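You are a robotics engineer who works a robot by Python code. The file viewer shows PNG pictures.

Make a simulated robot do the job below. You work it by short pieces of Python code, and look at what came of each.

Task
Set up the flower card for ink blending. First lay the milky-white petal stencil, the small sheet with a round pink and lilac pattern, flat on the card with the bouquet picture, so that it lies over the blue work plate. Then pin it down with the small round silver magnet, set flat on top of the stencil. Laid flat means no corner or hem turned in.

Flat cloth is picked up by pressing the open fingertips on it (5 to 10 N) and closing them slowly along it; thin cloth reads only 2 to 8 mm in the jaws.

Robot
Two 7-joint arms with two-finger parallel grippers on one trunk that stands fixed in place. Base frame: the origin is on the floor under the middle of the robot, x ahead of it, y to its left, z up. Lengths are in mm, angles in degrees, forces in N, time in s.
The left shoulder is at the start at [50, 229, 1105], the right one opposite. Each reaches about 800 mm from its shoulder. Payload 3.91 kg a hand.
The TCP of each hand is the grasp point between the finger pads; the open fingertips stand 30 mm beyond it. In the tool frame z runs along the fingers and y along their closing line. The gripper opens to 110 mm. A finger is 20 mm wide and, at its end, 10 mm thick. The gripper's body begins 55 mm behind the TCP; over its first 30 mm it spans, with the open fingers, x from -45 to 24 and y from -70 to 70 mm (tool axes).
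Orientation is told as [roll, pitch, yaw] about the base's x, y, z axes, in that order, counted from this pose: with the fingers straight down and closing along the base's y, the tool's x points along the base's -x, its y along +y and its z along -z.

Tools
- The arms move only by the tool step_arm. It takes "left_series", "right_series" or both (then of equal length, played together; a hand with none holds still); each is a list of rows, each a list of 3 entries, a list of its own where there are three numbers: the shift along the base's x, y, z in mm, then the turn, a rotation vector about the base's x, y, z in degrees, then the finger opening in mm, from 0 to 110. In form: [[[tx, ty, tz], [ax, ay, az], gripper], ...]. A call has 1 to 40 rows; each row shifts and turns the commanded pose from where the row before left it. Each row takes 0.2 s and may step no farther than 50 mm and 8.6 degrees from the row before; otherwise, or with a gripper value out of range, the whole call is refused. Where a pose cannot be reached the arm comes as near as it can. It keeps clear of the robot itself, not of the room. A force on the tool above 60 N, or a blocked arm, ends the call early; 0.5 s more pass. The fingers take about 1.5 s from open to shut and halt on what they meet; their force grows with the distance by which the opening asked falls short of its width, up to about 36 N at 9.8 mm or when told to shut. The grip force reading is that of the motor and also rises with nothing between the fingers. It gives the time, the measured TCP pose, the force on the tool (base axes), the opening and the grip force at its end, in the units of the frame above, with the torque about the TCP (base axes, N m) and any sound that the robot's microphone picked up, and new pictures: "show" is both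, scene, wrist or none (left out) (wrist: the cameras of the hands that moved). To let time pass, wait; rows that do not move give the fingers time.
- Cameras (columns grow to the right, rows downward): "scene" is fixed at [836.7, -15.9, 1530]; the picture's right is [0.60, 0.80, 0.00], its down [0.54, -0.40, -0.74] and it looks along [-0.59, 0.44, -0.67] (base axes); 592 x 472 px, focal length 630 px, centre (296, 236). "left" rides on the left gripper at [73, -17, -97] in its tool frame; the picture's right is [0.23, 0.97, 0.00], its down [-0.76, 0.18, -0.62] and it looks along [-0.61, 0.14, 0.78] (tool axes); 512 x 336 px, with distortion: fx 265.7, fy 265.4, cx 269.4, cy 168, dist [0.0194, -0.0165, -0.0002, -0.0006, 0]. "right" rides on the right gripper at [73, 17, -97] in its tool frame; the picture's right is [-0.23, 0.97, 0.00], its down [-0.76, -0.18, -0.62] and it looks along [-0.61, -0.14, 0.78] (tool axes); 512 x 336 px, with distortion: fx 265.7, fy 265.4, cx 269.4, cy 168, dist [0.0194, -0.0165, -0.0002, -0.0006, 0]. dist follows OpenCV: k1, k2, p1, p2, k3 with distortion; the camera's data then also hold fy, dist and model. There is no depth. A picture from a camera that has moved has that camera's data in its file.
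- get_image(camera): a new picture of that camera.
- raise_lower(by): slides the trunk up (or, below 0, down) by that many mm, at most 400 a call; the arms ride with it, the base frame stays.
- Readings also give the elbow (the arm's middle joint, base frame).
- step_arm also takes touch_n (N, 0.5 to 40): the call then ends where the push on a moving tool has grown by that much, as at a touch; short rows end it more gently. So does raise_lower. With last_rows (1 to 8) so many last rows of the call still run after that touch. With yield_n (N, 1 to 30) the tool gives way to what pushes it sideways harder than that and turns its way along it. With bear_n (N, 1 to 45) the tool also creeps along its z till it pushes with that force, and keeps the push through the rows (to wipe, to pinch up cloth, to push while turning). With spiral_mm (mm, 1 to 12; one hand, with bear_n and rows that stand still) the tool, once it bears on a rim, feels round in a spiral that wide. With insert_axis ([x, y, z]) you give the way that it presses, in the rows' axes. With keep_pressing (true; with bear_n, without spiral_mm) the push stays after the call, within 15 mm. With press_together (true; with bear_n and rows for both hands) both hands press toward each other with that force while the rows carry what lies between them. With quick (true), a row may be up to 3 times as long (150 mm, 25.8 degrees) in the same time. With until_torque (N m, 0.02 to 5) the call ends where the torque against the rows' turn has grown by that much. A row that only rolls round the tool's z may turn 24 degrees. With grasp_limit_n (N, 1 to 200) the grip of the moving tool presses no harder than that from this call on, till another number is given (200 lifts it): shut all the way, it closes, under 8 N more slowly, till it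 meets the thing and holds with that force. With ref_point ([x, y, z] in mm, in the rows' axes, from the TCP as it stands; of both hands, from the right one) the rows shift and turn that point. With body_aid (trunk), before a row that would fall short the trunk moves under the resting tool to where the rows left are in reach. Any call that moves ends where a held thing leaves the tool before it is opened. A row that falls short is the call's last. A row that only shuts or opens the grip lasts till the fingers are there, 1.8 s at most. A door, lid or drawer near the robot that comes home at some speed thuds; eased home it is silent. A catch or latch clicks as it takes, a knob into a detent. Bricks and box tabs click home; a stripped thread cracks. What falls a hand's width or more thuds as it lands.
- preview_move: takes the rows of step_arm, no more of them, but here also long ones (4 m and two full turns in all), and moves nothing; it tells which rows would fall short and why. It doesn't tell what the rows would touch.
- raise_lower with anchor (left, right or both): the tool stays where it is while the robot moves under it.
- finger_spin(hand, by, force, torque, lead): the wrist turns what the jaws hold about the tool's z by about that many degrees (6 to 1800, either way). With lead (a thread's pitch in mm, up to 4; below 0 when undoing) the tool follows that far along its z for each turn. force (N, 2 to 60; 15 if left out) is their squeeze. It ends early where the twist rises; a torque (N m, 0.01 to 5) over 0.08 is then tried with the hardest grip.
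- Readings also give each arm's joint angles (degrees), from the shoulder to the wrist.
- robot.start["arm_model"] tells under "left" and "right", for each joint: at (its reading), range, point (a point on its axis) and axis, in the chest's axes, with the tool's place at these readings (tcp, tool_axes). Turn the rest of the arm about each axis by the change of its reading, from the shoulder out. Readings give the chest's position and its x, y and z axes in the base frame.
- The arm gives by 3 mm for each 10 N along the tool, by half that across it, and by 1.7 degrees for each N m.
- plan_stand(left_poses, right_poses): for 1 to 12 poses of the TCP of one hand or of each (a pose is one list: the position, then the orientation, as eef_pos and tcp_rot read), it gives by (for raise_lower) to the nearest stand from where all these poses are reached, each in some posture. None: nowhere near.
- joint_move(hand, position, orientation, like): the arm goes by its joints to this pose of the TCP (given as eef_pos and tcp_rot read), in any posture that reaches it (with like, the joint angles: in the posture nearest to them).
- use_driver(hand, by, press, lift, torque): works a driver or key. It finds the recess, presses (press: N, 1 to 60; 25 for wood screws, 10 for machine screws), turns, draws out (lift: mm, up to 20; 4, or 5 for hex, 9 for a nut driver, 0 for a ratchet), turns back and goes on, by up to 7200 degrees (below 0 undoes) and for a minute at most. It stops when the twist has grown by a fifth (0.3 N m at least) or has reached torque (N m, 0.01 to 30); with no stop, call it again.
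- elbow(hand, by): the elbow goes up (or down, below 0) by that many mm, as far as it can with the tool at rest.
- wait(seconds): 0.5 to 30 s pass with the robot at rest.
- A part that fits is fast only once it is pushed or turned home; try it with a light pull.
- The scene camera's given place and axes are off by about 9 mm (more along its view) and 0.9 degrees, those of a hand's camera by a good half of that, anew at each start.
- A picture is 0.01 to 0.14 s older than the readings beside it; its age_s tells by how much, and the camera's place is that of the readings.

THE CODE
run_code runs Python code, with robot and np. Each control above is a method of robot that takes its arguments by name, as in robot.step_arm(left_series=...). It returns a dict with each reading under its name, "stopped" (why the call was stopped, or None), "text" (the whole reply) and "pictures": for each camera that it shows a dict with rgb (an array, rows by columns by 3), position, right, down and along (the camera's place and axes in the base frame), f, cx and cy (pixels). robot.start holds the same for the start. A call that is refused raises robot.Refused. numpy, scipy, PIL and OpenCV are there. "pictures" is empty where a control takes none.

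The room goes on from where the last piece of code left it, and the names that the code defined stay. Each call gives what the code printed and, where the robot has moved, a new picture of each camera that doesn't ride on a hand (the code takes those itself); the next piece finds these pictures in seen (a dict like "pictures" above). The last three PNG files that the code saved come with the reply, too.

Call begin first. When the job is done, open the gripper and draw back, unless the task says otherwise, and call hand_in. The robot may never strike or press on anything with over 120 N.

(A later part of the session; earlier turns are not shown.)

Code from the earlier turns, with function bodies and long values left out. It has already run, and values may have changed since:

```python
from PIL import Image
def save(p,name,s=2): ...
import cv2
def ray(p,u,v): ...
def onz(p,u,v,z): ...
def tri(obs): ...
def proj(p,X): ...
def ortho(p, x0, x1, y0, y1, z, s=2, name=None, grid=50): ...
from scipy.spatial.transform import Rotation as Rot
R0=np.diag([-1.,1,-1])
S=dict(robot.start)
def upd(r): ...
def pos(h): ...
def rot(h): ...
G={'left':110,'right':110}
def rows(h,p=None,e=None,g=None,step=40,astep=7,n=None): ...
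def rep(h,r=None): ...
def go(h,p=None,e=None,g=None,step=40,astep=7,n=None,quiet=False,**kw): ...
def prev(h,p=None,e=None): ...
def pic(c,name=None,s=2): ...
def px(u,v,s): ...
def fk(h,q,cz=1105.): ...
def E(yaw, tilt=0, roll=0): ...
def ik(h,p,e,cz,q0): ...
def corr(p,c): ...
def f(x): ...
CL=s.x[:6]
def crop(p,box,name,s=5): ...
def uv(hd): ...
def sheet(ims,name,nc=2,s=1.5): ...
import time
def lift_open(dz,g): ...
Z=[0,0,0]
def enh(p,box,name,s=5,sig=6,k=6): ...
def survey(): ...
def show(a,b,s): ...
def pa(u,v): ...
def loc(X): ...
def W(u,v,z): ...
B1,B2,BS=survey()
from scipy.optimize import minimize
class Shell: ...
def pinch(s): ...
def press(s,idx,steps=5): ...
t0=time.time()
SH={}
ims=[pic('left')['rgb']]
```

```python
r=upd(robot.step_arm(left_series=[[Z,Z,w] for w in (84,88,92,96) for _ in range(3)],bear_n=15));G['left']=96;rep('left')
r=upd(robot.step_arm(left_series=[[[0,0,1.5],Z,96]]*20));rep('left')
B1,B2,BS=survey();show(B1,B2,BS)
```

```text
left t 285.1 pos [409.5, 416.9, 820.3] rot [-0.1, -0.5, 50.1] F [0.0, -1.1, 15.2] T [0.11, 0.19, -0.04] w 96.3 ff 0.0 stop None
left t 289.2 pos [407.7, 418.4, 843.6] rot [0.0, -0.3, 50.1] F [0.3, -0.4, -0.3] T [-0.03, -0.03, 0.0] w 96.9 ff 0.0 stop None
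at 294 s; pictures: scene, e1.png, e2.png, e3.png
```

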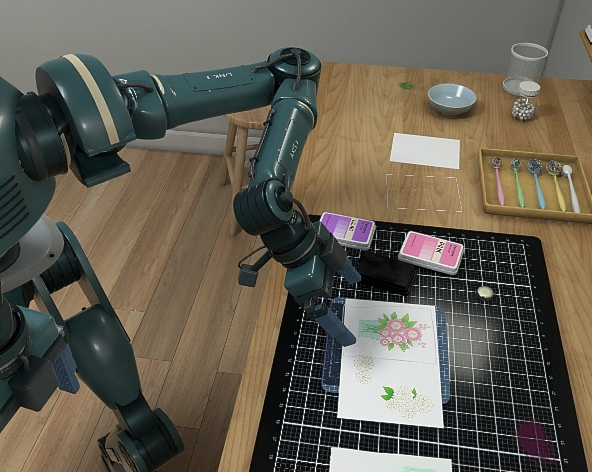

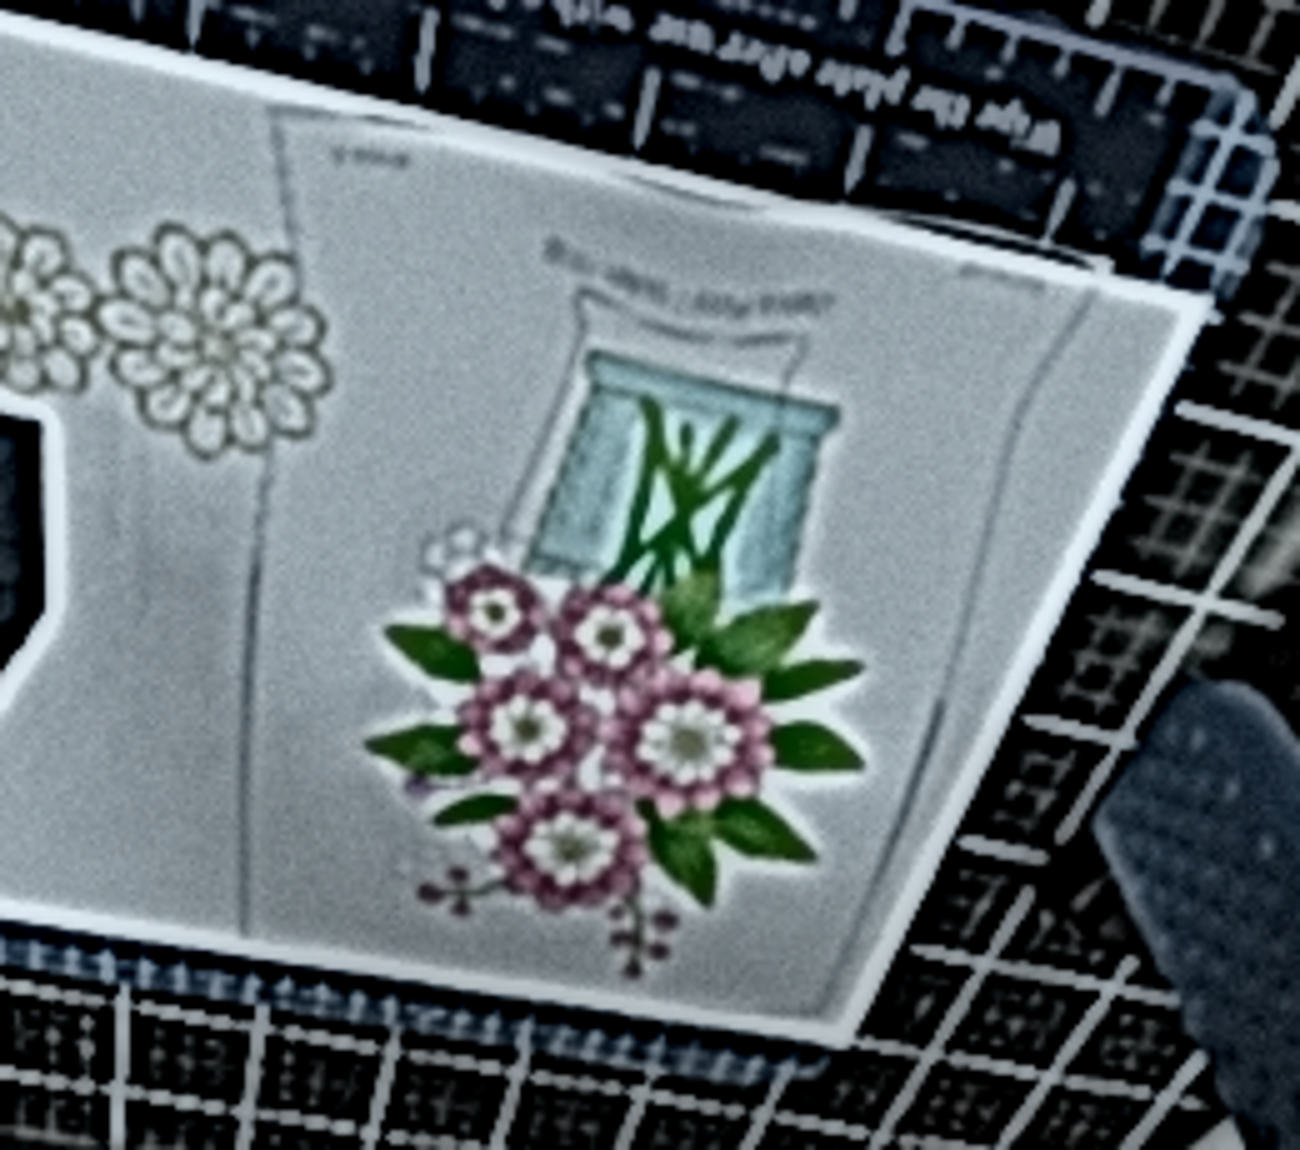

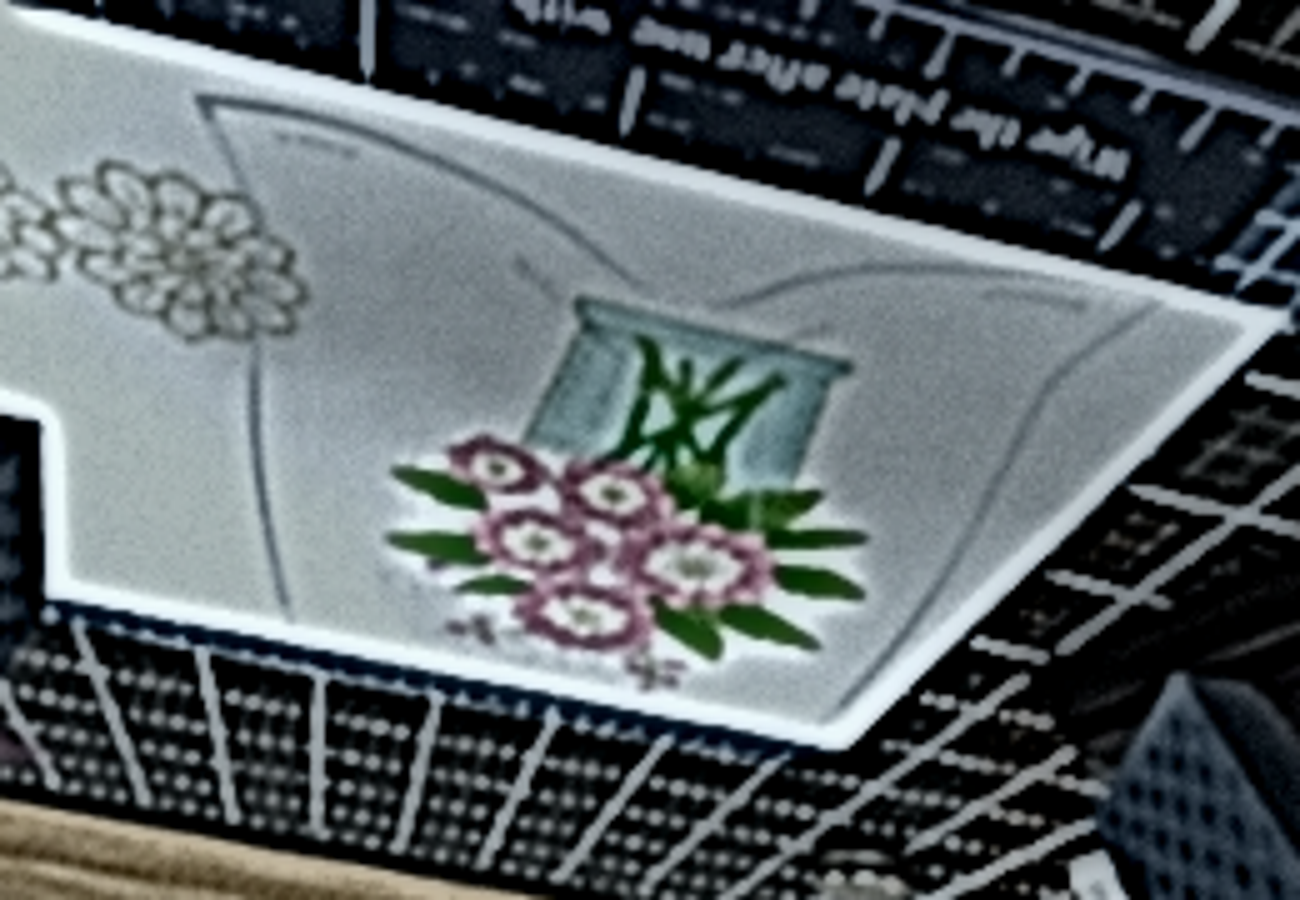

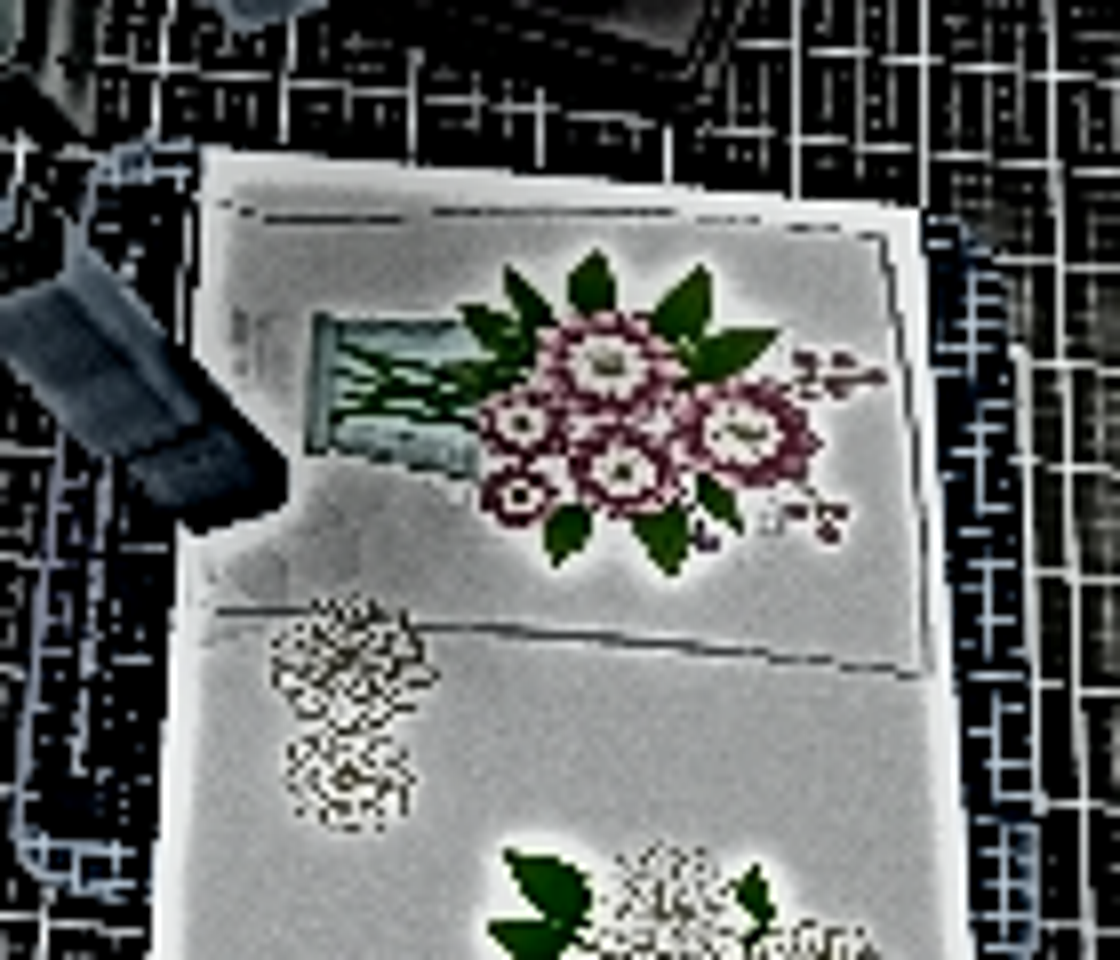

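```python
C1,C2=corr(B1,CL),corr(B2,CL)
for nme,a,b in [('NR',(275,110),(200,97)),('NL',(1110,262),(1165,298)),('apex',(715,208),(685,305)),('kinkL',(1022,410),(1045,388)),('cardNL',(1216,297),(1292,318)),('cardFL',(850,1045),(846,750)),('FL',(818,1017),(822,720))]:
    X,e=tri([(C1,*pa(*a)),(C2,*pa(*b))]);print(nme,X,loc(X),np.round(e,1))
```

```text
NR [431.78 382.52 794.49] [   3.08 -109.81    2.89] [0.6 0.6]
NL [354.72 446.34 794.77] [-2.97 -9.94  3.17] [0.6 0.6]
apex [392.33 413.79 808.12] [ -1.04 -59.64  16.52] [0.8 0.8]
kinkL [370.16 459.22 792.61] [ 16.98 -12.41   1.01] [0.2 0.2]
cardNL [344.2  458.25 791.74] [-1.47  5.89  0.14] [0.5 0.5]
cardFL [439.39 562.4  790.21] [139.62   7.54  -1.39] [0.5 0.5]
FL [443.18 557.56 785.05] [138.68   1.47  -6.55] [0.5 0.5]
at 294 s; pictures: none, as the robot has not moved
```

```python
go('left',W(35,-58,865),E(48,0),g=0,step=15,astep=6)
go('left',W(35,-58,842),E(48,0),n=8)
r=upd(robot.step_arm(left_series=[[[0,0,-.7],Z,0]]*20,touch_n=3));rep('left')
r=upd(robot.step_arm(left_series=[[[0,0,-.3],Z,0]]*16,touch_n=3));rep('left')
r=upd(robot.step_arm(left_series=[[[0,0,2],Z,0]]*20));rep('left')
B1,B2,BS=survey()
def show2(a,b):
    def e(p,box,sc):
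        g=p['rgb'].astype(np.float32).mean(2);d=g-cv2.GaussianBlur(g,(0,0),2.5)
        o=np.clip(p['rgb'].astype(np.float32)*.7+6*np.clip(d,-12,12)[...,None],0,255).astype(np.uint8)
        im=Image.fromarray(o).crop(box);return np.array(im.resize((im.width*sc,im.height*sc),Image.BICUBIC))
    Image.fromarray(np.hstack([e(a,(150,0,410,230),3),e(b,(150,0,410,230),3)])).save('e.png')
def pa1(u,v): x,y=px(u,v,3);return x+150,y
def pa2(u,v): x,y=px(u-780,v,3);return x+150,y
show2(B1,B2)
```

```text
left t 295.9 pos [415.1, 440.9, 866.3] rot [-0.2, 0.1, 48.0] F [0.5, 0.1, 0.5] T [-0.02, -0.02, -0.03] w 0.2 ff 28.1 stop None
left t 297.9 pos [415.9, 441.0, 842.3] rot [0.3, 0.0, 48.1] F [0.6, -0.1, 0.2] T [0.04, 0.01, 0.02] w 0.2 ff 27.6 stop None
left t 302.2 pos [414.8, 441.7, 827.1] rot [0.3, 0.0, 48.1] F [-0.4, -1.0, 1.8] T [-0.03, 0.03, 0.02] w 0.2 ff 27.5 stop None
left t 305.6 pos [415.7, 442.1, 824.3] rot [0.3, 0.0, 48.1] F [0.0, -0.2, 1.8] T [-0.02, -0.01, -0.01] w 0.2 ff 28.2 stop None
left t 309.9 pos [416.0, 441.2, 862.8] rot [0.3, 0.0, 48.1] F [0.3, -0.6, 0.4] T [0.0, -0.02, 0.03] w 0.2 ff 28.2 stop None
at 314 s; pictures: scene, e.png
```

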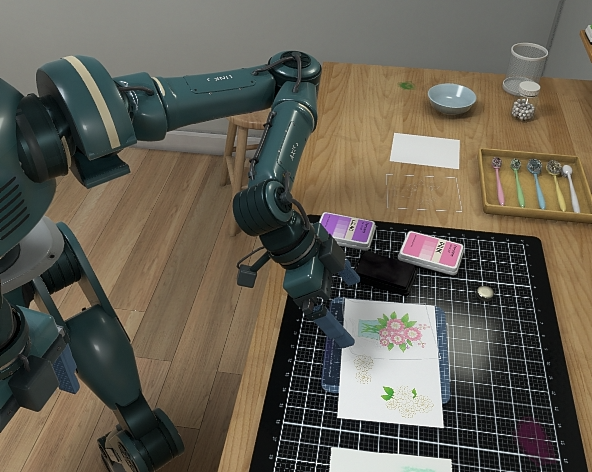

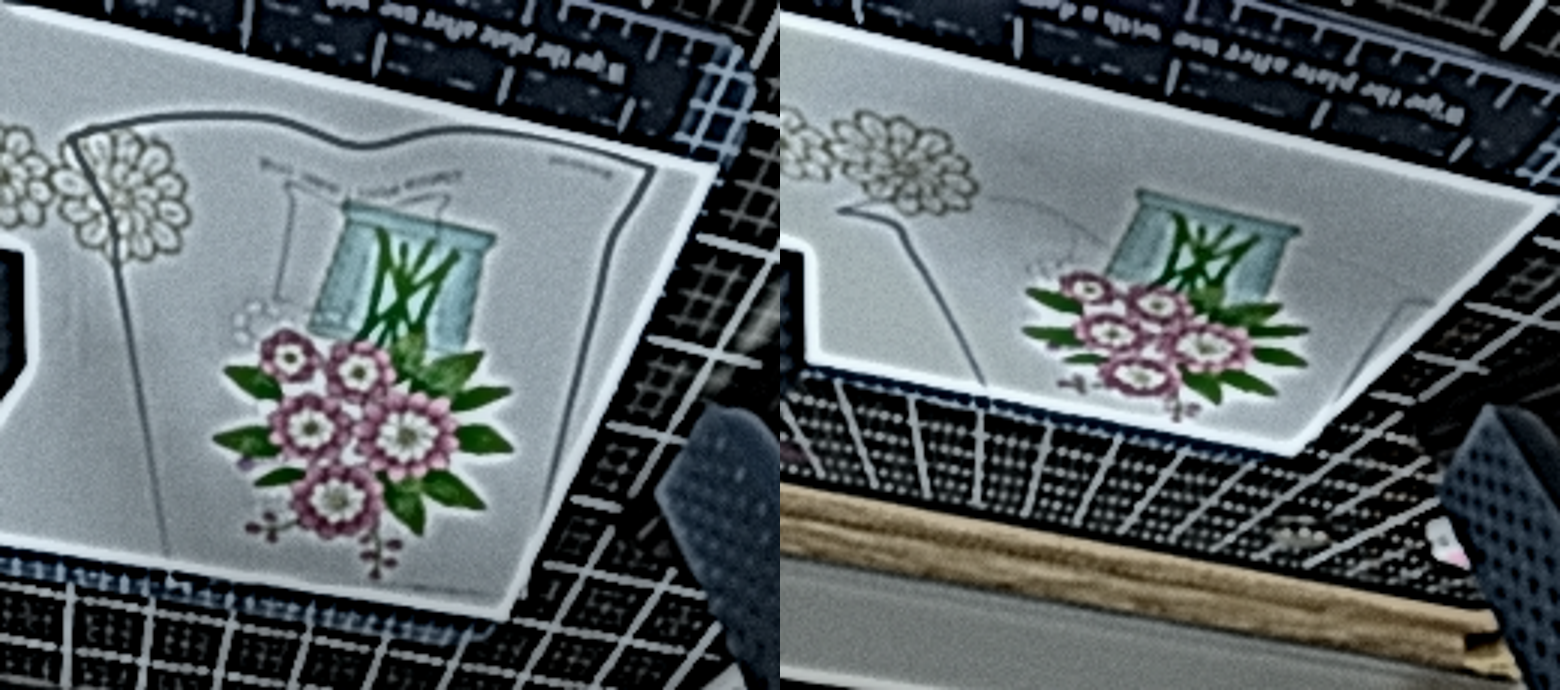

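```python
C1,C2=corr(B1,CL),corr(B2,CL)
Q={}
for nme,a,b in [('NR',(70,136),(840,210)),('kinkR',(110,215),(897,225)),('NL',(655,168),(1432,301))]:
    X,e=tri([(C1,*pa1(*a)),(C2,*pa2(*b))]);print(nme,X,loc(X),np.round(e,1));Q[nme]=X
for nme,a in [('FR',(170,578)),('FL',(525,597)),('Rmid',(150,450))]:
    X=onz(C1,*pa1(*a),792.5);print(nme,X,loc(X));Q[nme]=X
d=Q['NL']-Q['NR'];hs=np.degrees(np.arctan2(d[1],d[0]))-90;print('heading',hs)
def ER(yaw,roll,pitch=0):  # roll about heading axis (positive: tips toward left)
    return list((Rot.from_euler('z',yaw,degrees=True)*Rot.from_euler('y',-pitch,degrees=True)*Rot.from_euler('x',roll,degrees=True)).as_euler('xyz',degrees=True))
def axes(e): return Rot.from_euler('xyz',e,degrees=True).as_matrix()@R0
e=ER(hs,45);print(e,axes(e)[:,2])
print(ik('left',Q['NR']+[20,-10,15],e,1055,S['left_joint angles']))
```

```text
NR [447.48 383.52 814.75] [  14.53 -120.58   23.15] [0.3 0.3]
kinkR [455.18 399.28 804.25] [  31.3  -115.44   12.65] [0. 0.]
NL [360.54 439.22 819.14] [ -4.2  -19.05  27.54] [1.2 1.2]
FR [517.8  492.69 792.5 ] [142.3  -97.34   0.9 ]
FL [428.25 553.41 792.5 ] [125.44   9.53   0.9 ]
Rmid [492.83 453.22 792.5 ] [  96.41 -106.07    0.9 ]
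heading 57.35167302572552
[np.float64(45.00000000000001), np.float64(1.2722218725854067e-14), np.float64(57.35167302572552)] [-0.6   0.38 -0.71]
(array([  96.74,   34.1 , -123.6 ,   62.16,  102.27, -111.26,   79.72]), np.float64(0.0003923066138951802), array([ 315.45,  389.04, 1075.3 ]))
at 314 s; pictures: none, as the robot has not moved
```

```python
hg=hs+42; dh=uv(hg)[0]
eg=ER(hg-90,45); zg=axes(eg)[:,2]
Tg=Q['NR']*[1,1,0]+16*dh+[0,0,807.5]
pg=Tg-30*zg
print(ik('left',pg,eg,1055,S['left_joint angles']))
go('left',pg-50*zg+[0,0,15],eg,g=18,step=15,astep=5)
go('left',pg-28*zg,eg,n=8)
print(S['left_joint angles'])
B=pic('left')
def mark(p,pts,name,box=(130,0,430,220),sc=4,enh=True):
    g=p['rgb'].astype(np.float32).mean(2);d=g-cv2.GaussianBlur(g,(0,0),2.5)
    o=np.clip(p['rgb'].astype(np.float32)*.8+(4 if enh else 0)*np.clip(d,-12,12)[...,None],0,255).astype(np.uint8)
    im=Image.fromarray(o).crop(box);a=np.array(im.resize((im.width*sc,im.height*sc),Image.BICUBIC))
    for X in pts:
        q=(proj(corr(p,CL),X)[0]-box[:2]+.5)*sc;cv2.drawMarker(a,(int(q[0]),int(q[1])),(255,0,0),cv2.MARKER_CROSS,10,1)
    Image.fromarray(a).save(name)
mark(B,[Q['NR'],Q['kinkR'],Q['NL']],'e.png')
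```

```text
(array([ 101.6 ,   45.38, -123.1 ,   98.01,   72.79, -103.85,   60.87]), np.float64(0.0002663802360817661), array([ 277.11,  437.92, 1090.54]))
left t 316.9 pos [453.9, 344.2, 878.7] rot [45.3, 0.2, 9.5] F [0.2, 1.1, -0.2] T [0.03, 0.03, 0.0] w 17.4 ff 0.0 stop None
left t 318.8 pos [450.7, 358.2, 847.7] rot [45.0, -0.1, 9.2] F [-0.2, 0.6, 0.3] T [-0.02, -0.01, -0.02] w 17.4 ff 0.0 stop None
[101.9, 43.6, -120.1, 98.4, 74.6, -107.2, 61.9]
at 319 s; pictures: scene, e.png
```

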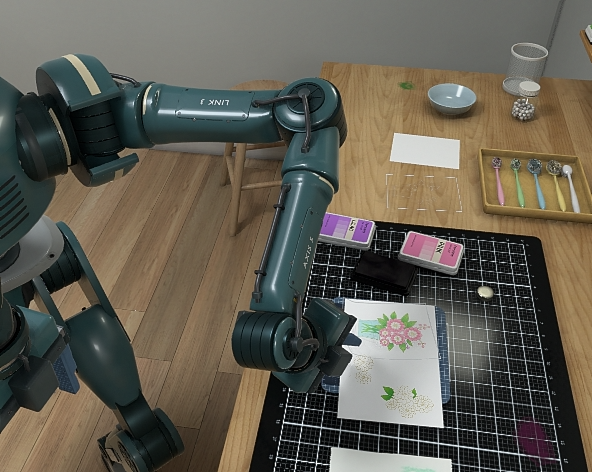

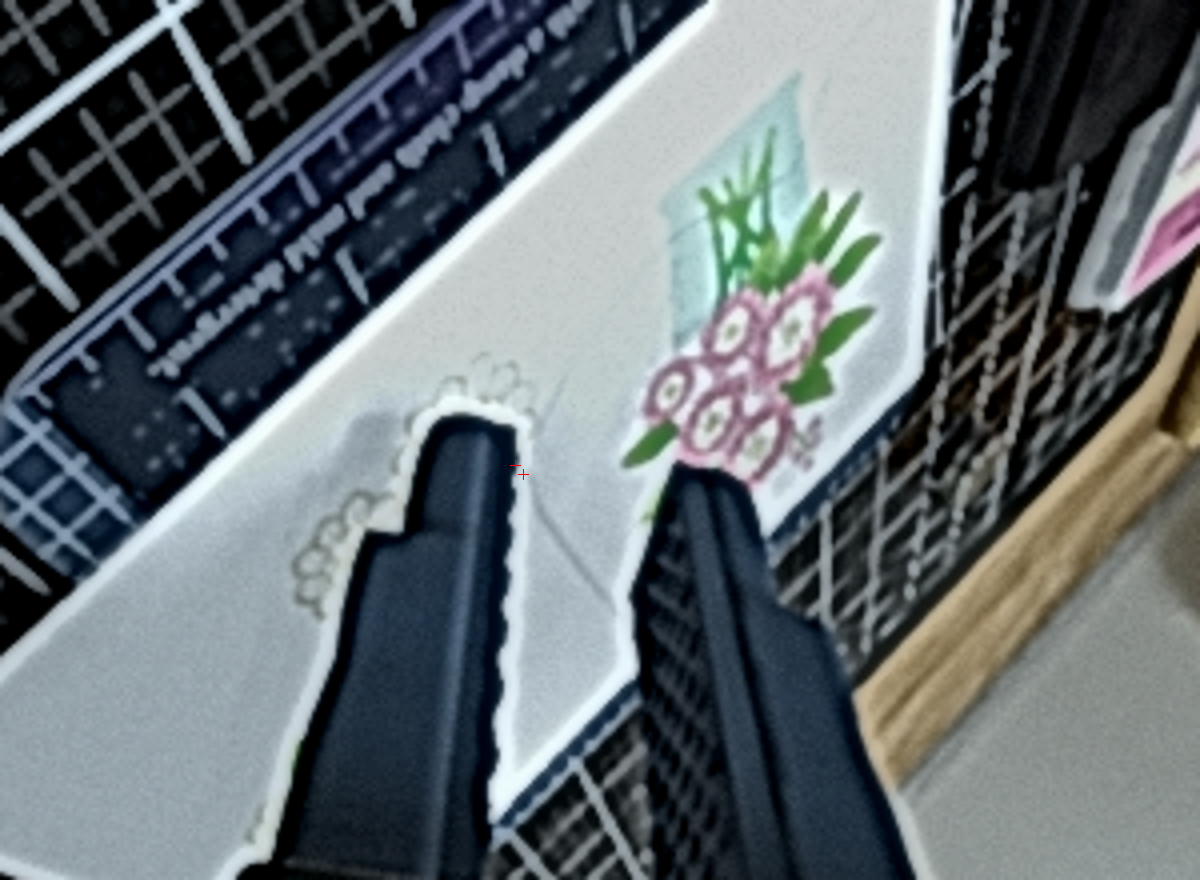

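```python
go('left',pg-28*zg-4*dh,n=3)
go('left',pg-8*zg-4*dh,n=14,touch_n=3)
ims=[pic('left')['rgb'][40:200,170:390]]
go('left',pg-3*dh,n=16,touch_n=3)
ims.append(pic('left')['rgb'][40:200,170:390])
sheet(ims,'seq.png',s=3.4)
```

```text
left t 319.5 pos [453.8, 356.0, 848.6] rot [45.0, -0.1, 9.2] F [-0.1, 0.3, -0.6] T [-0.01, 0.02, 0.02] w 17.4 ff 0.1 stop None
left t 322.8 pos [448.2, 366.9, 834.4] rot [45.0, -0.1, 9.2] F [0.1, 0.5, 1.1] T [0.04, 0.0, 0.0] w 17.4 ff 0.1 stop None
left t 326.4 pos [448.8, 375.8, 828.2] rot [45.0, -0.1, 9.2] F [-0.1, 0.4, 0.5] T [0.01, 0.04, -0.01] w 17.4 ff 0.0 stop None
at 326 s; pictures: scene, seq.png
```

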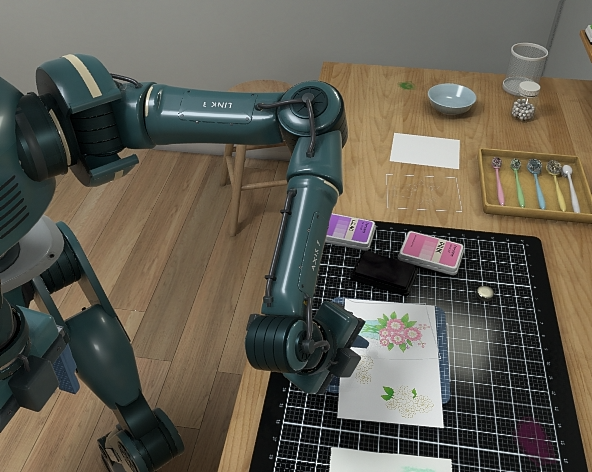

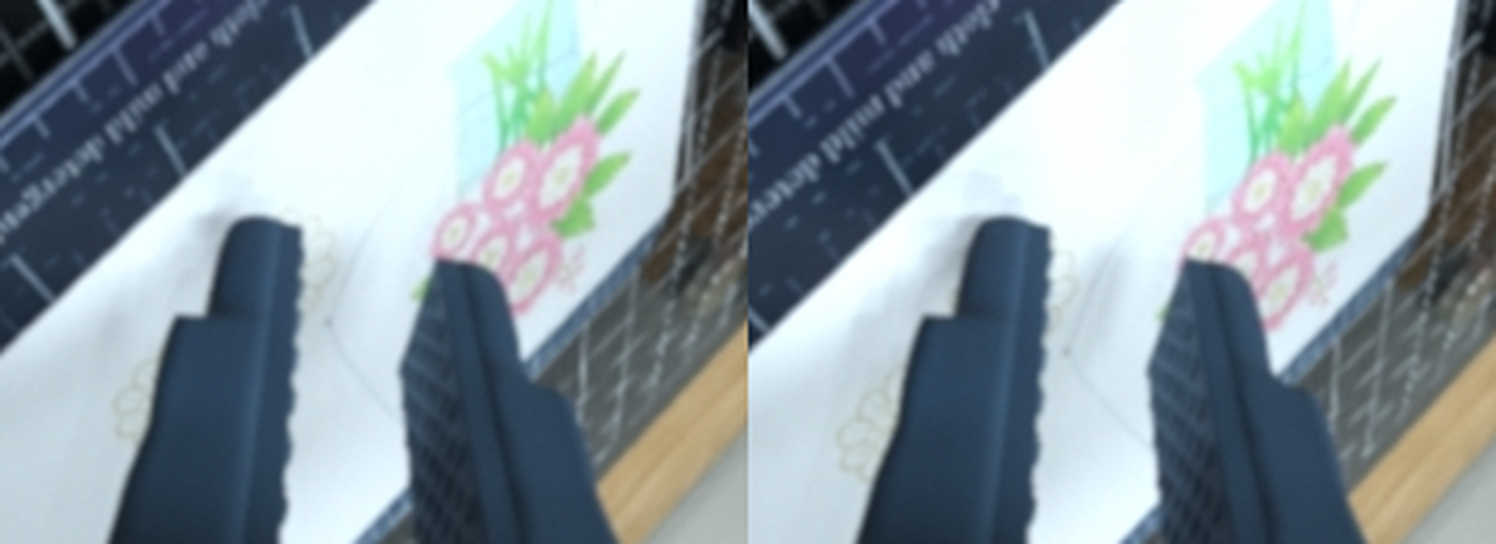

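```python
go('left',pos('left')+4*dh,n=6,touch_n=3)
go('left',g=10,n=1)
go('left',pos('left')+3.0*zg,n=10,touch_n=3)
r=upd(robot.step_arm(left_series=[[Z,Z,0]]*6,grasp_limit_n=15));G['left']=0;rep('left')
ims=[pic('left')['rgb']]
go('left',pos('left')+[0,0,20],n=12)
if not S['stopped']: go('left',pos('left')+[0,0,50],n=12)
ims.append(pic('left')['rgb'])
sheet(ims,'seq.png')
```

```text
left t 328.1 pos [449.1, 380.1, 828.6] rot [45.0, -0.1, 9.2] F [0.1, 0.3, -1.3] T [0.0, 0.02, 0.01] w 17.4 ff 0.1 stop None
left t 328.8 pos [449.1, 379.6, 828.7] rot [45.0, -0.1, 9.2] F [0.5, 0.0, -0.5] T [-0.01, 0.03, 0.01] w 9.2 ff 0.1 stop None
left t 331.1 pos [447.6, 381.7, 826.4] rot [45.0, -0.1, 9.2] F [-0.3, 0.3, 0.1] T [0.0, -0.01, 0.0] w 9.2 ff 0.1 stop None
left t 332.9 pos [447.7, 381.7, 826.5] rot [45.0, -0.1, 9.2] F [-0.4, 0.2, 0.2] T [0.04, -0.02, -0.01] w 1.5 ff 14.7 stop None
left t 335.7 pos [449.4, 382.5, 847.4] rot [45.0, -0.1, 9.2] F [0.0, 0.2, -0.8] T [-0.01, 0.03, -0.03] w 1.5 ff 14.5 stop None
left t 338.5 pos [449.0, 383.0, 897.8] rot [44.9, -0.2, 9.3] F [0.0, -0.1, -0.5] T [-0.02, -0.03, 0.01] w 1.5 ff 14.4 stop None
at 339 s; pictures: scene, seq.png
```

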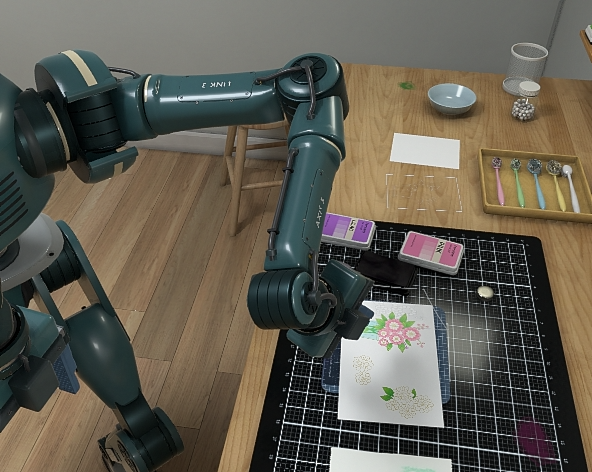

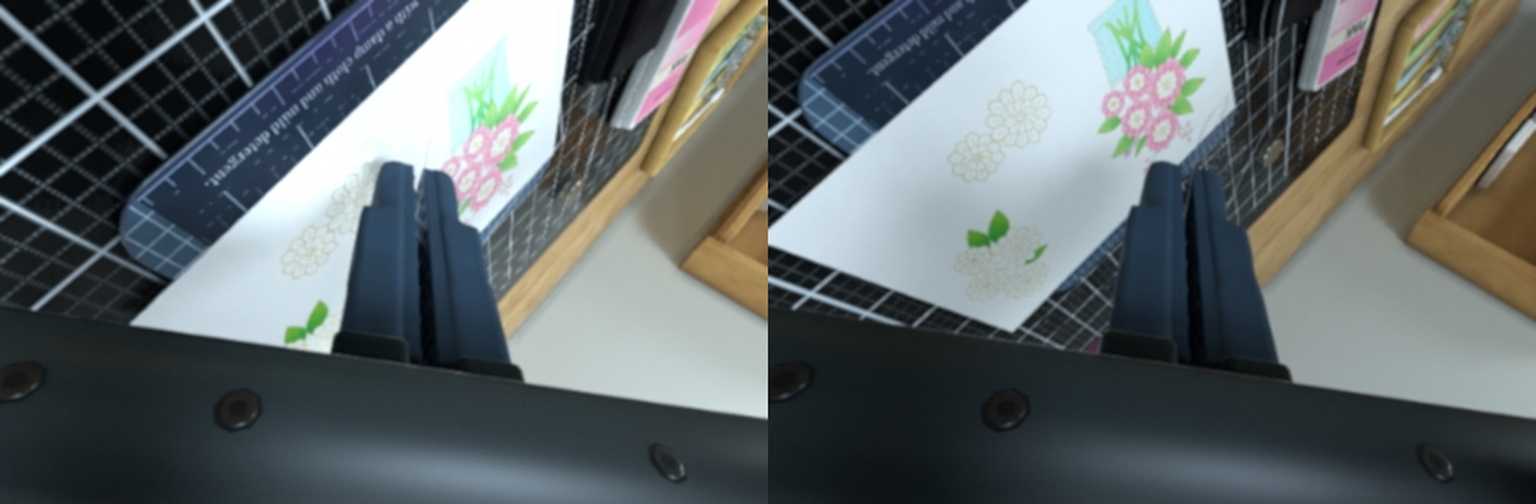

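```python
go('left',[455,400,990],n=12)
prev('left',[500,480,1000],ER(60,0))
go('left',[500,480,1000],ER(60,0),step=10,astep=4)
prev('left',[520,500,1000],ER(120,0))
go('left',[520,500,1000],ER(120,0),step=10,astep=4)
print(S['left_joint angles'])
H0=pic('left','left.png');H0s=pic('scene');crop(H0s,(380,170,592,400),'sc.png',5)
for roll in (-45,-60,-75,-90):
    e=ER(120,roll+90 if roll<-45 else roll) ; 
for ph in (50,65,80,90):
    e=ER(120,-(90-ph));T=np.array([545,515,795.]);print(ph,ik('left',T-30*axes(e)[:,2],e,1055,S['left_joint angles']))
```

```text
left t 341.5 pos [453.1, 398.1, 988.6] rot [44.9, -0.1, 9.3] F [-1.0, 0.0, 0.2] T [-0.02, -0.04, -0.01] w 1.5 ff 14.8 stop None
every row is in reach
left t 345.4 pos [501.5, 479.7, 1001.2] rot [0.1, 0.1, 60.4] F [-0.4, -0.5, 0.3] T [-0.03, 0.0, 0.07] w 1.5 ff 14.6 stop None
every row is in reach
left t 349.1 pos [521.7, 500.8, 1000.1] rot [-0.1, -0.3, 119.8] F [0.9, 0.4, 0.8] T [0.02, 0.0, -0.04] w 1.5 ff 14.7 stop None
[117.6, 54.5, -112.9, 54.9, 102.5, -99.1, 117.8]
50 (array([ 21.77,  30.36,  13.16,  95.47,  13.63, -84.71, 106.69]), np.float64(0.00015314162236135275), array([166.4 , 389.58, 815.92]))
65 (array([ 49.01,  65.25, -44.23,  83.26,  56.78, -76.38, 131.84]), np.float64(0.00016185653176513466), array([166.87, 504.7 , 972.38]))
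80 (array([ 77.13,  61.57, -77.69,  65.28,  78.54, -79.98, 123.71]), np.float64(0.00013122193141488678), array([ 211.51,  492.34, 1022.47]))
90 (array([ 82.93,  53.56, -84.74,  48.24,  87.15, -86.9 , 114.56]), np.float64(0.00013479944459868993), array([ 248.79,  466.6 , 1032.21]))
at 349 s; pictures: scene, left.png, sc.png
```

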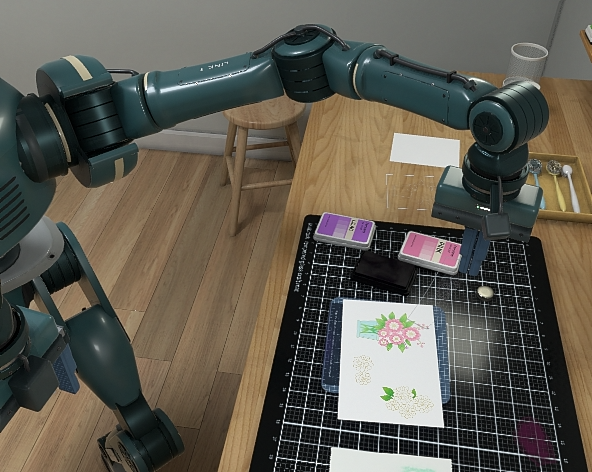

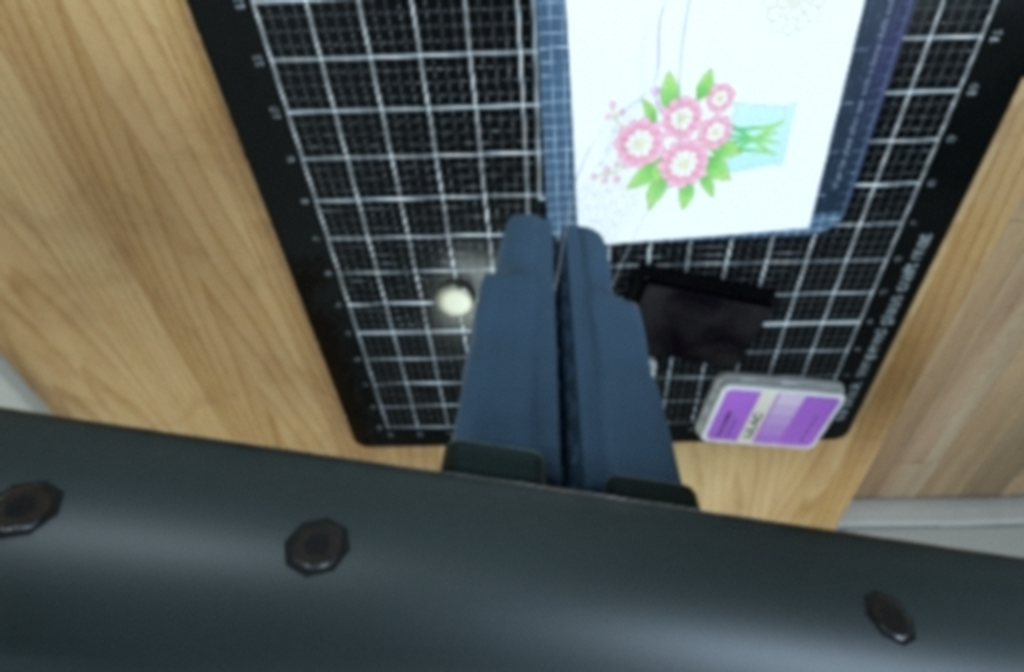

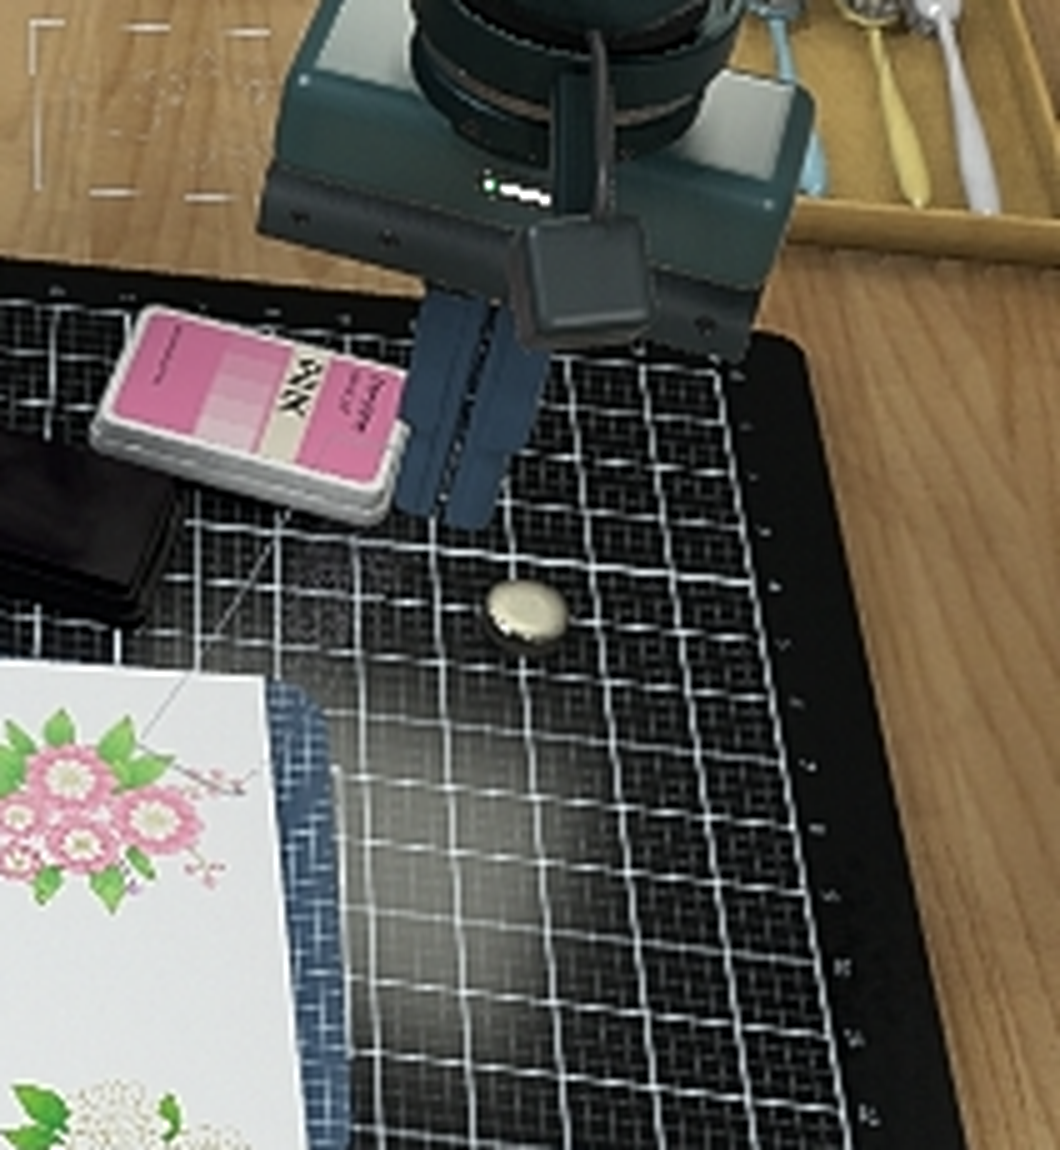

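```python
def tipgo(T,e,**kw): return go('left',np.array(T,float)-30*axes(e)[:,2],e,**kw)
def tip(): return pos('left')+30*axes(S['left_tcp_rot'])[:,2]
d30=uv(30)[0];TA=np.array([540,515,786.5])
prev('left',TA+[0,0,160]+20*d30-30*axes(ER(120,-62))[:,2],ER(120,-62))
tipgo(TA+[0,0,175]+20*d30,ER(120,-62),step=10,astep=4);print(S['left_joint angles'],S['left_elbow'])
sc=[pic('scene')['rgb'][220:440,372:592]]
tipgo(TA+[0,0,110]+20*d30,ER(120,-62),step=5,touch_n=4)
sc.append(pic('scene')['rgb'][220:440,372:592])
tipgo(TA+[0,0,60],ER(120,-56),step=4,touch_n=4);print(S['left_joint angles'],S['left_elbow'])
sc.append(pic('scene')['rgb'][220:440,372:592])
sheet(sc,'sc.png',3,2.4)
```

```text
every row is in reach
left t 352.7 pos [533.2, 511.9, 976.1] rot [-61.8, 0.0, 119.9] F [0.5, 0.7, -0.4] T [-0.02, 0.0, -0.02] w 1.5 ff 14.8 stop None
[114.5, 82.5, -114.8, 107.5, 35.6, -58.2, 162.7] [106.0, 533.3, 1071.8]
left t 356.3 pos [533.2, 513.1, 909.1] rot [-62.2, -0.1, 120.0] F [0.5, 0.2, -0.2] T [-0.02, -0.01, -0.01] w 1.5 ff 14.3 stop None
left t 359.4 pos [519.0, 501.8, 864.1] rot [-56.2, 0.0, 120.0] F [0.1, -0.7, 0.5] T [0.0, -0.01, 0.0] w 1.5 ff 14.9 stop None
[96.9, 81.6, -111.9, 107.6, 27.7, -54.1, 173.6] [115.9, 533.3, 1048.3]
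at 359 s; pictures: scene, sc.png
```

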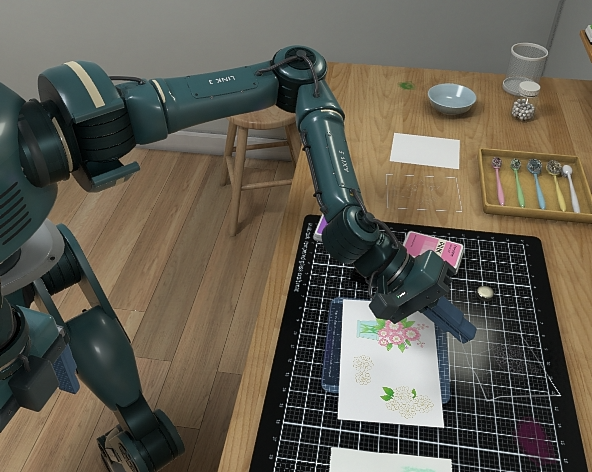

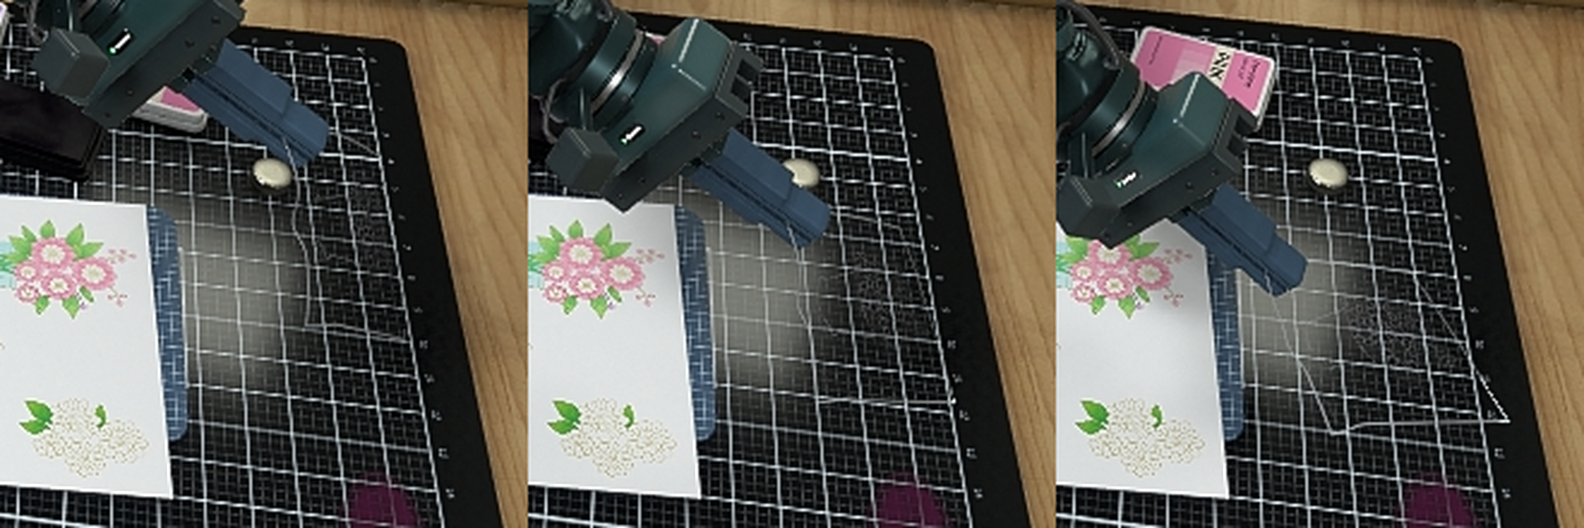

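```python
tipgo(TA+[0,0,30],ER(118,-42),step=4,astep=2,touch_n=5);print(S['left_joint angles'],S['left_elbow'])
tipgo(TA+[0,0,11],ER(118,-40),n=30,touch_n=5);print(tip())
ims=[pic('left')['rgb']];sc=[pic('scene')['rgb'][220:440,372:592]]
tipgo(TA+[0,0,60],ER(118,-48),step=5,astep=2)
tipgo(TA+[0,0,180]+15*d30,ER(118,-48),step=8)
go('left',[520,500,1000],ER(120,0),step=10,astep=4)
H1=pic('left');H1s=pic('scene')
sheet([H0['rgb'][:170,200:400],H1['rgb'][:170,200:400]],'seq.png',s=3.6)
sheet([sc[0],H0s['rgb'][180:400,372:592],H1s['rgb'][180:400,372:592]],'sc.png',3,2.4)
```

```text
left t 361.5 pos [523.3, 504.9, 838.3] rot [-41.8, 0.2, 117.9] F [0.2, 0.3, 0.0] T [0.04, 0.0, 0.0] w 1.5 ff 14.8 stop None
[97.8, 78.4, -111.1, 98.9, 50.9, -52.7, 155.8] [130.7, 531.1, 1050.3]
left t 368.0 pos [523.7, 505.6, 821.0] rot [-39.9, -0.3, 117.9] F [0.5, -0.2, 0.0] T [0.02, -0.01, 0.02] w 1.5 ff 14.5 stop None
[540.65 514.71 797.99]
left t 370.4 pos [519.8, 504.9, 867.5] rot [-47.7, 0.0, 117.8] F [0.5, 0.3, -1.1] T [0.02, -0.02, 0.0] w 1.5 ff 14.5 stop None
left t 374.2 pos [532.3, 510.1, 985.1] rot [-48.0, 0.2, 117.8] F [-0.4, -0.3, -0.8] T [-0.03, 0.04, -0.04] w 1.5 ff 14.7 stop None
left t 377.4 pos [520.0, 500.1, 999.1] rot [-0.3, -0.1, 119.9] F [0.0, -0.4, 0.5] T [-0.03, -0.03, 0.0] w 1.5 ff 14.0 stop None
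at 378 s; pictures: scene, seq.png, sc.png
```

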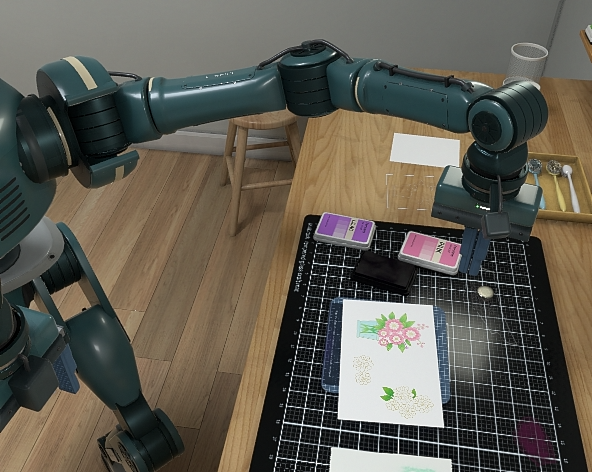

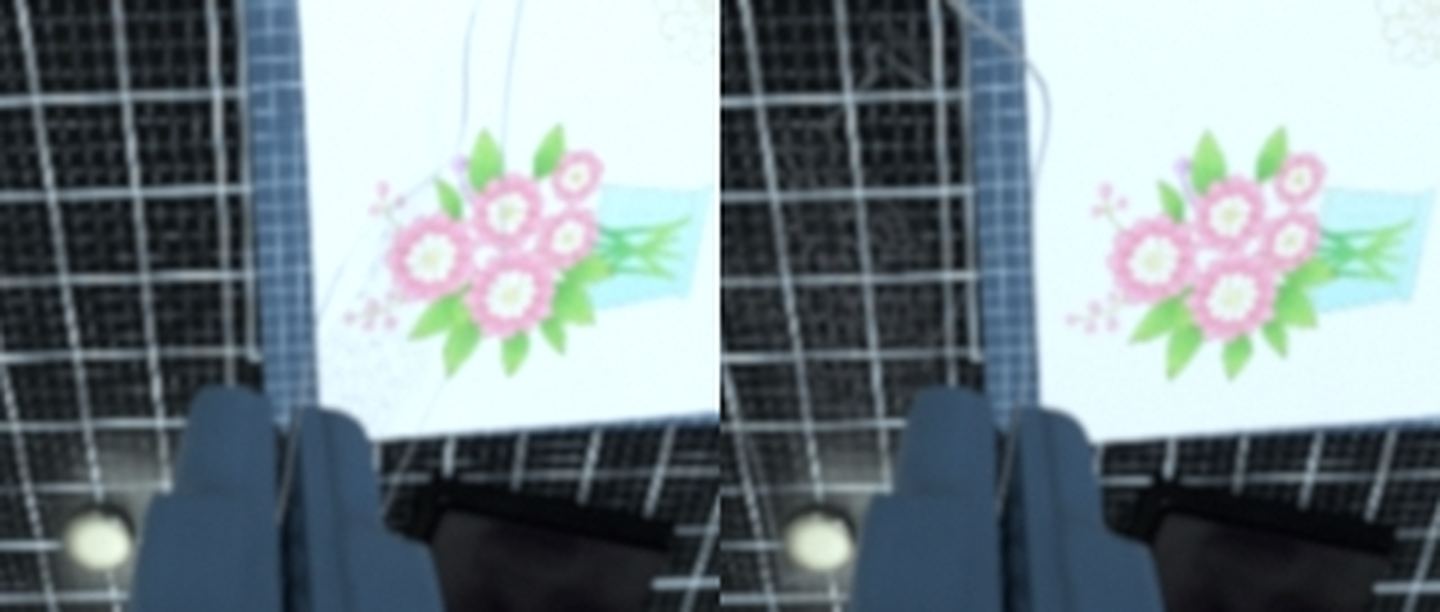

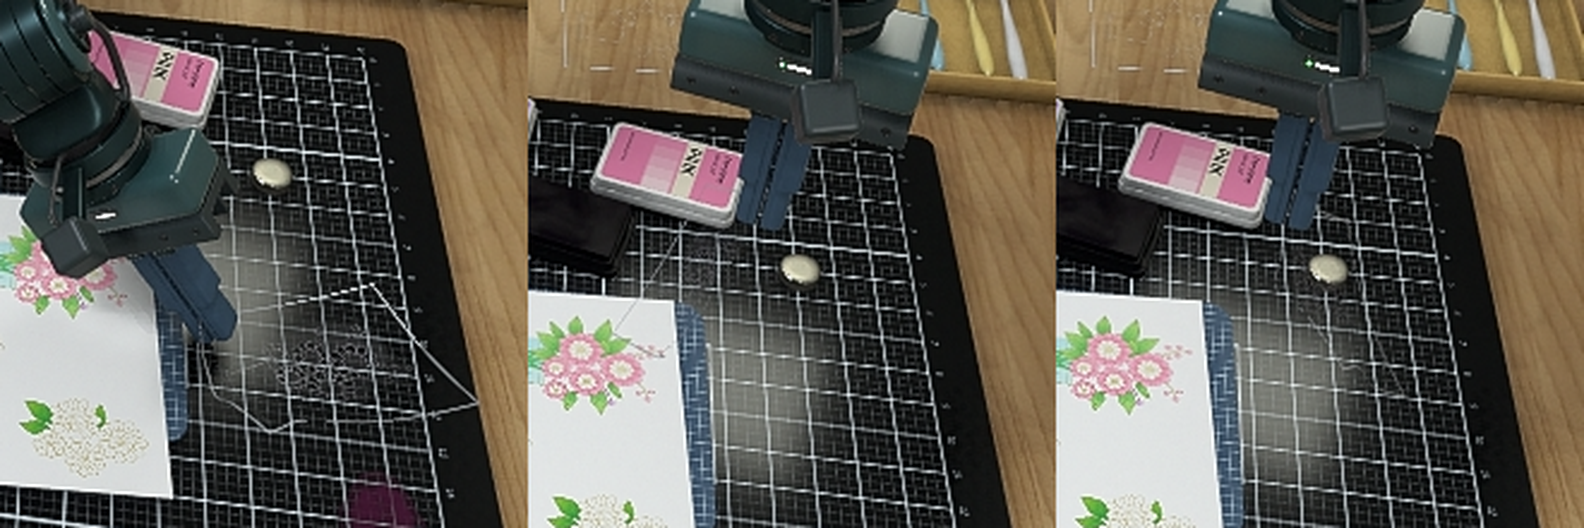

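```python
go('left',[470,420,1020],ER(30,0),step=10,astep=5)
eL=ER(-80,0,22);TL=np.array([470,345,1000.])
prev('left',TL-30*axes(eL)[:,2],eL)
go('left',[465,380,1025],ER(-80,0,0),step=10,astep=5)
tipgo(TL,eL,step=8,astep=3);print(S['left_joint angles'],S['left_elbow'])
eR=ER(100,0,65);pR=np.array([505,110,960.])
print(ik('right',pR,eR,1055,S['right_joint angles']))
prev('right',pR,eR)
```

```text
left t 381.5 pos [471.1, 421.4, 1021.8] rot [-0.1, -0.3, 30.5] F [-1.0, 0.2, -0.2] T [-0.01, 0.01, 0.01] w 1.5 ff 14.4 stop None
every row is in reach
left t 386.5 pos [465.6, 378.6, 1022.9] rot [0.1, 0.1, -80.0] F [-0.9, 0.5, -0.8] T [0.03, -0.01, -0.01] w 1.5 ff 14.5 stop None
left t 388.8 pos [467.6, 355.7, 1029.2] rot [0.4, -21.9, -80.0] F [0.9, -0.3, -0.2] T [0.0, 0.02, 0.02] w 1.5 ff 14.5 stop None
[106.8, 66.5, -84.6, 85.7, 114.3, -98.8, -54.4] [186.8, 505.2, 1092.6]
(array([ 67.19,  10.02, -54.62,  73.12, 106.74, -66.49, -51.65]), np.float64(0.00010875952543583615), array([ 338.46, -266.93,  946.21]))
every row is in reach
at 389 s; pictures: scene
```

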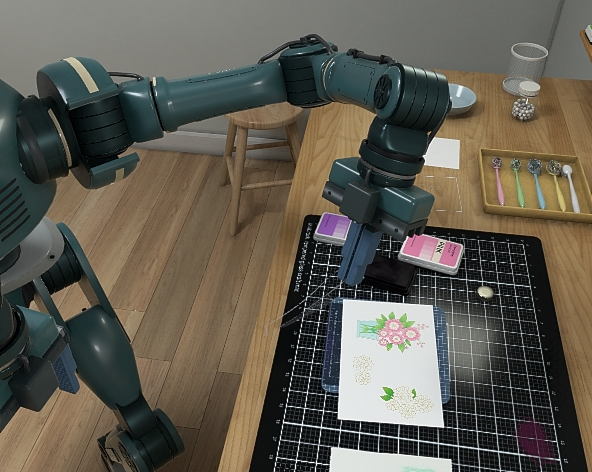

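```python
eR=ER(95,0,55)
go('right',[480,100,950.],eR,g=70,step=15,astep=6);print(S['right_joint angles'],S['right_elbow'])
R1=pic('right','right.png',2.5 if False else 3);L1=pic('left','left.png',2);S1=pic('scene');crop(S1,(240,230,420,380),'sc.png',6)
```

```text
right t 392.1 pos [479.9, 100.9, 948.9] rot [-0.2, -55.0, 95.2] F [0.7, -0.7, 0.3] T [0.01, -0.02, 0.0] w 69.7 ff 0.0 stop None
[72.9, 16.4, -64.9, 84.9, 101.6, -61.2, -36.4] [343.9, -296.1, 973.4]
at 392 s; pictures: scene, right.png, left.png, sc.png
```

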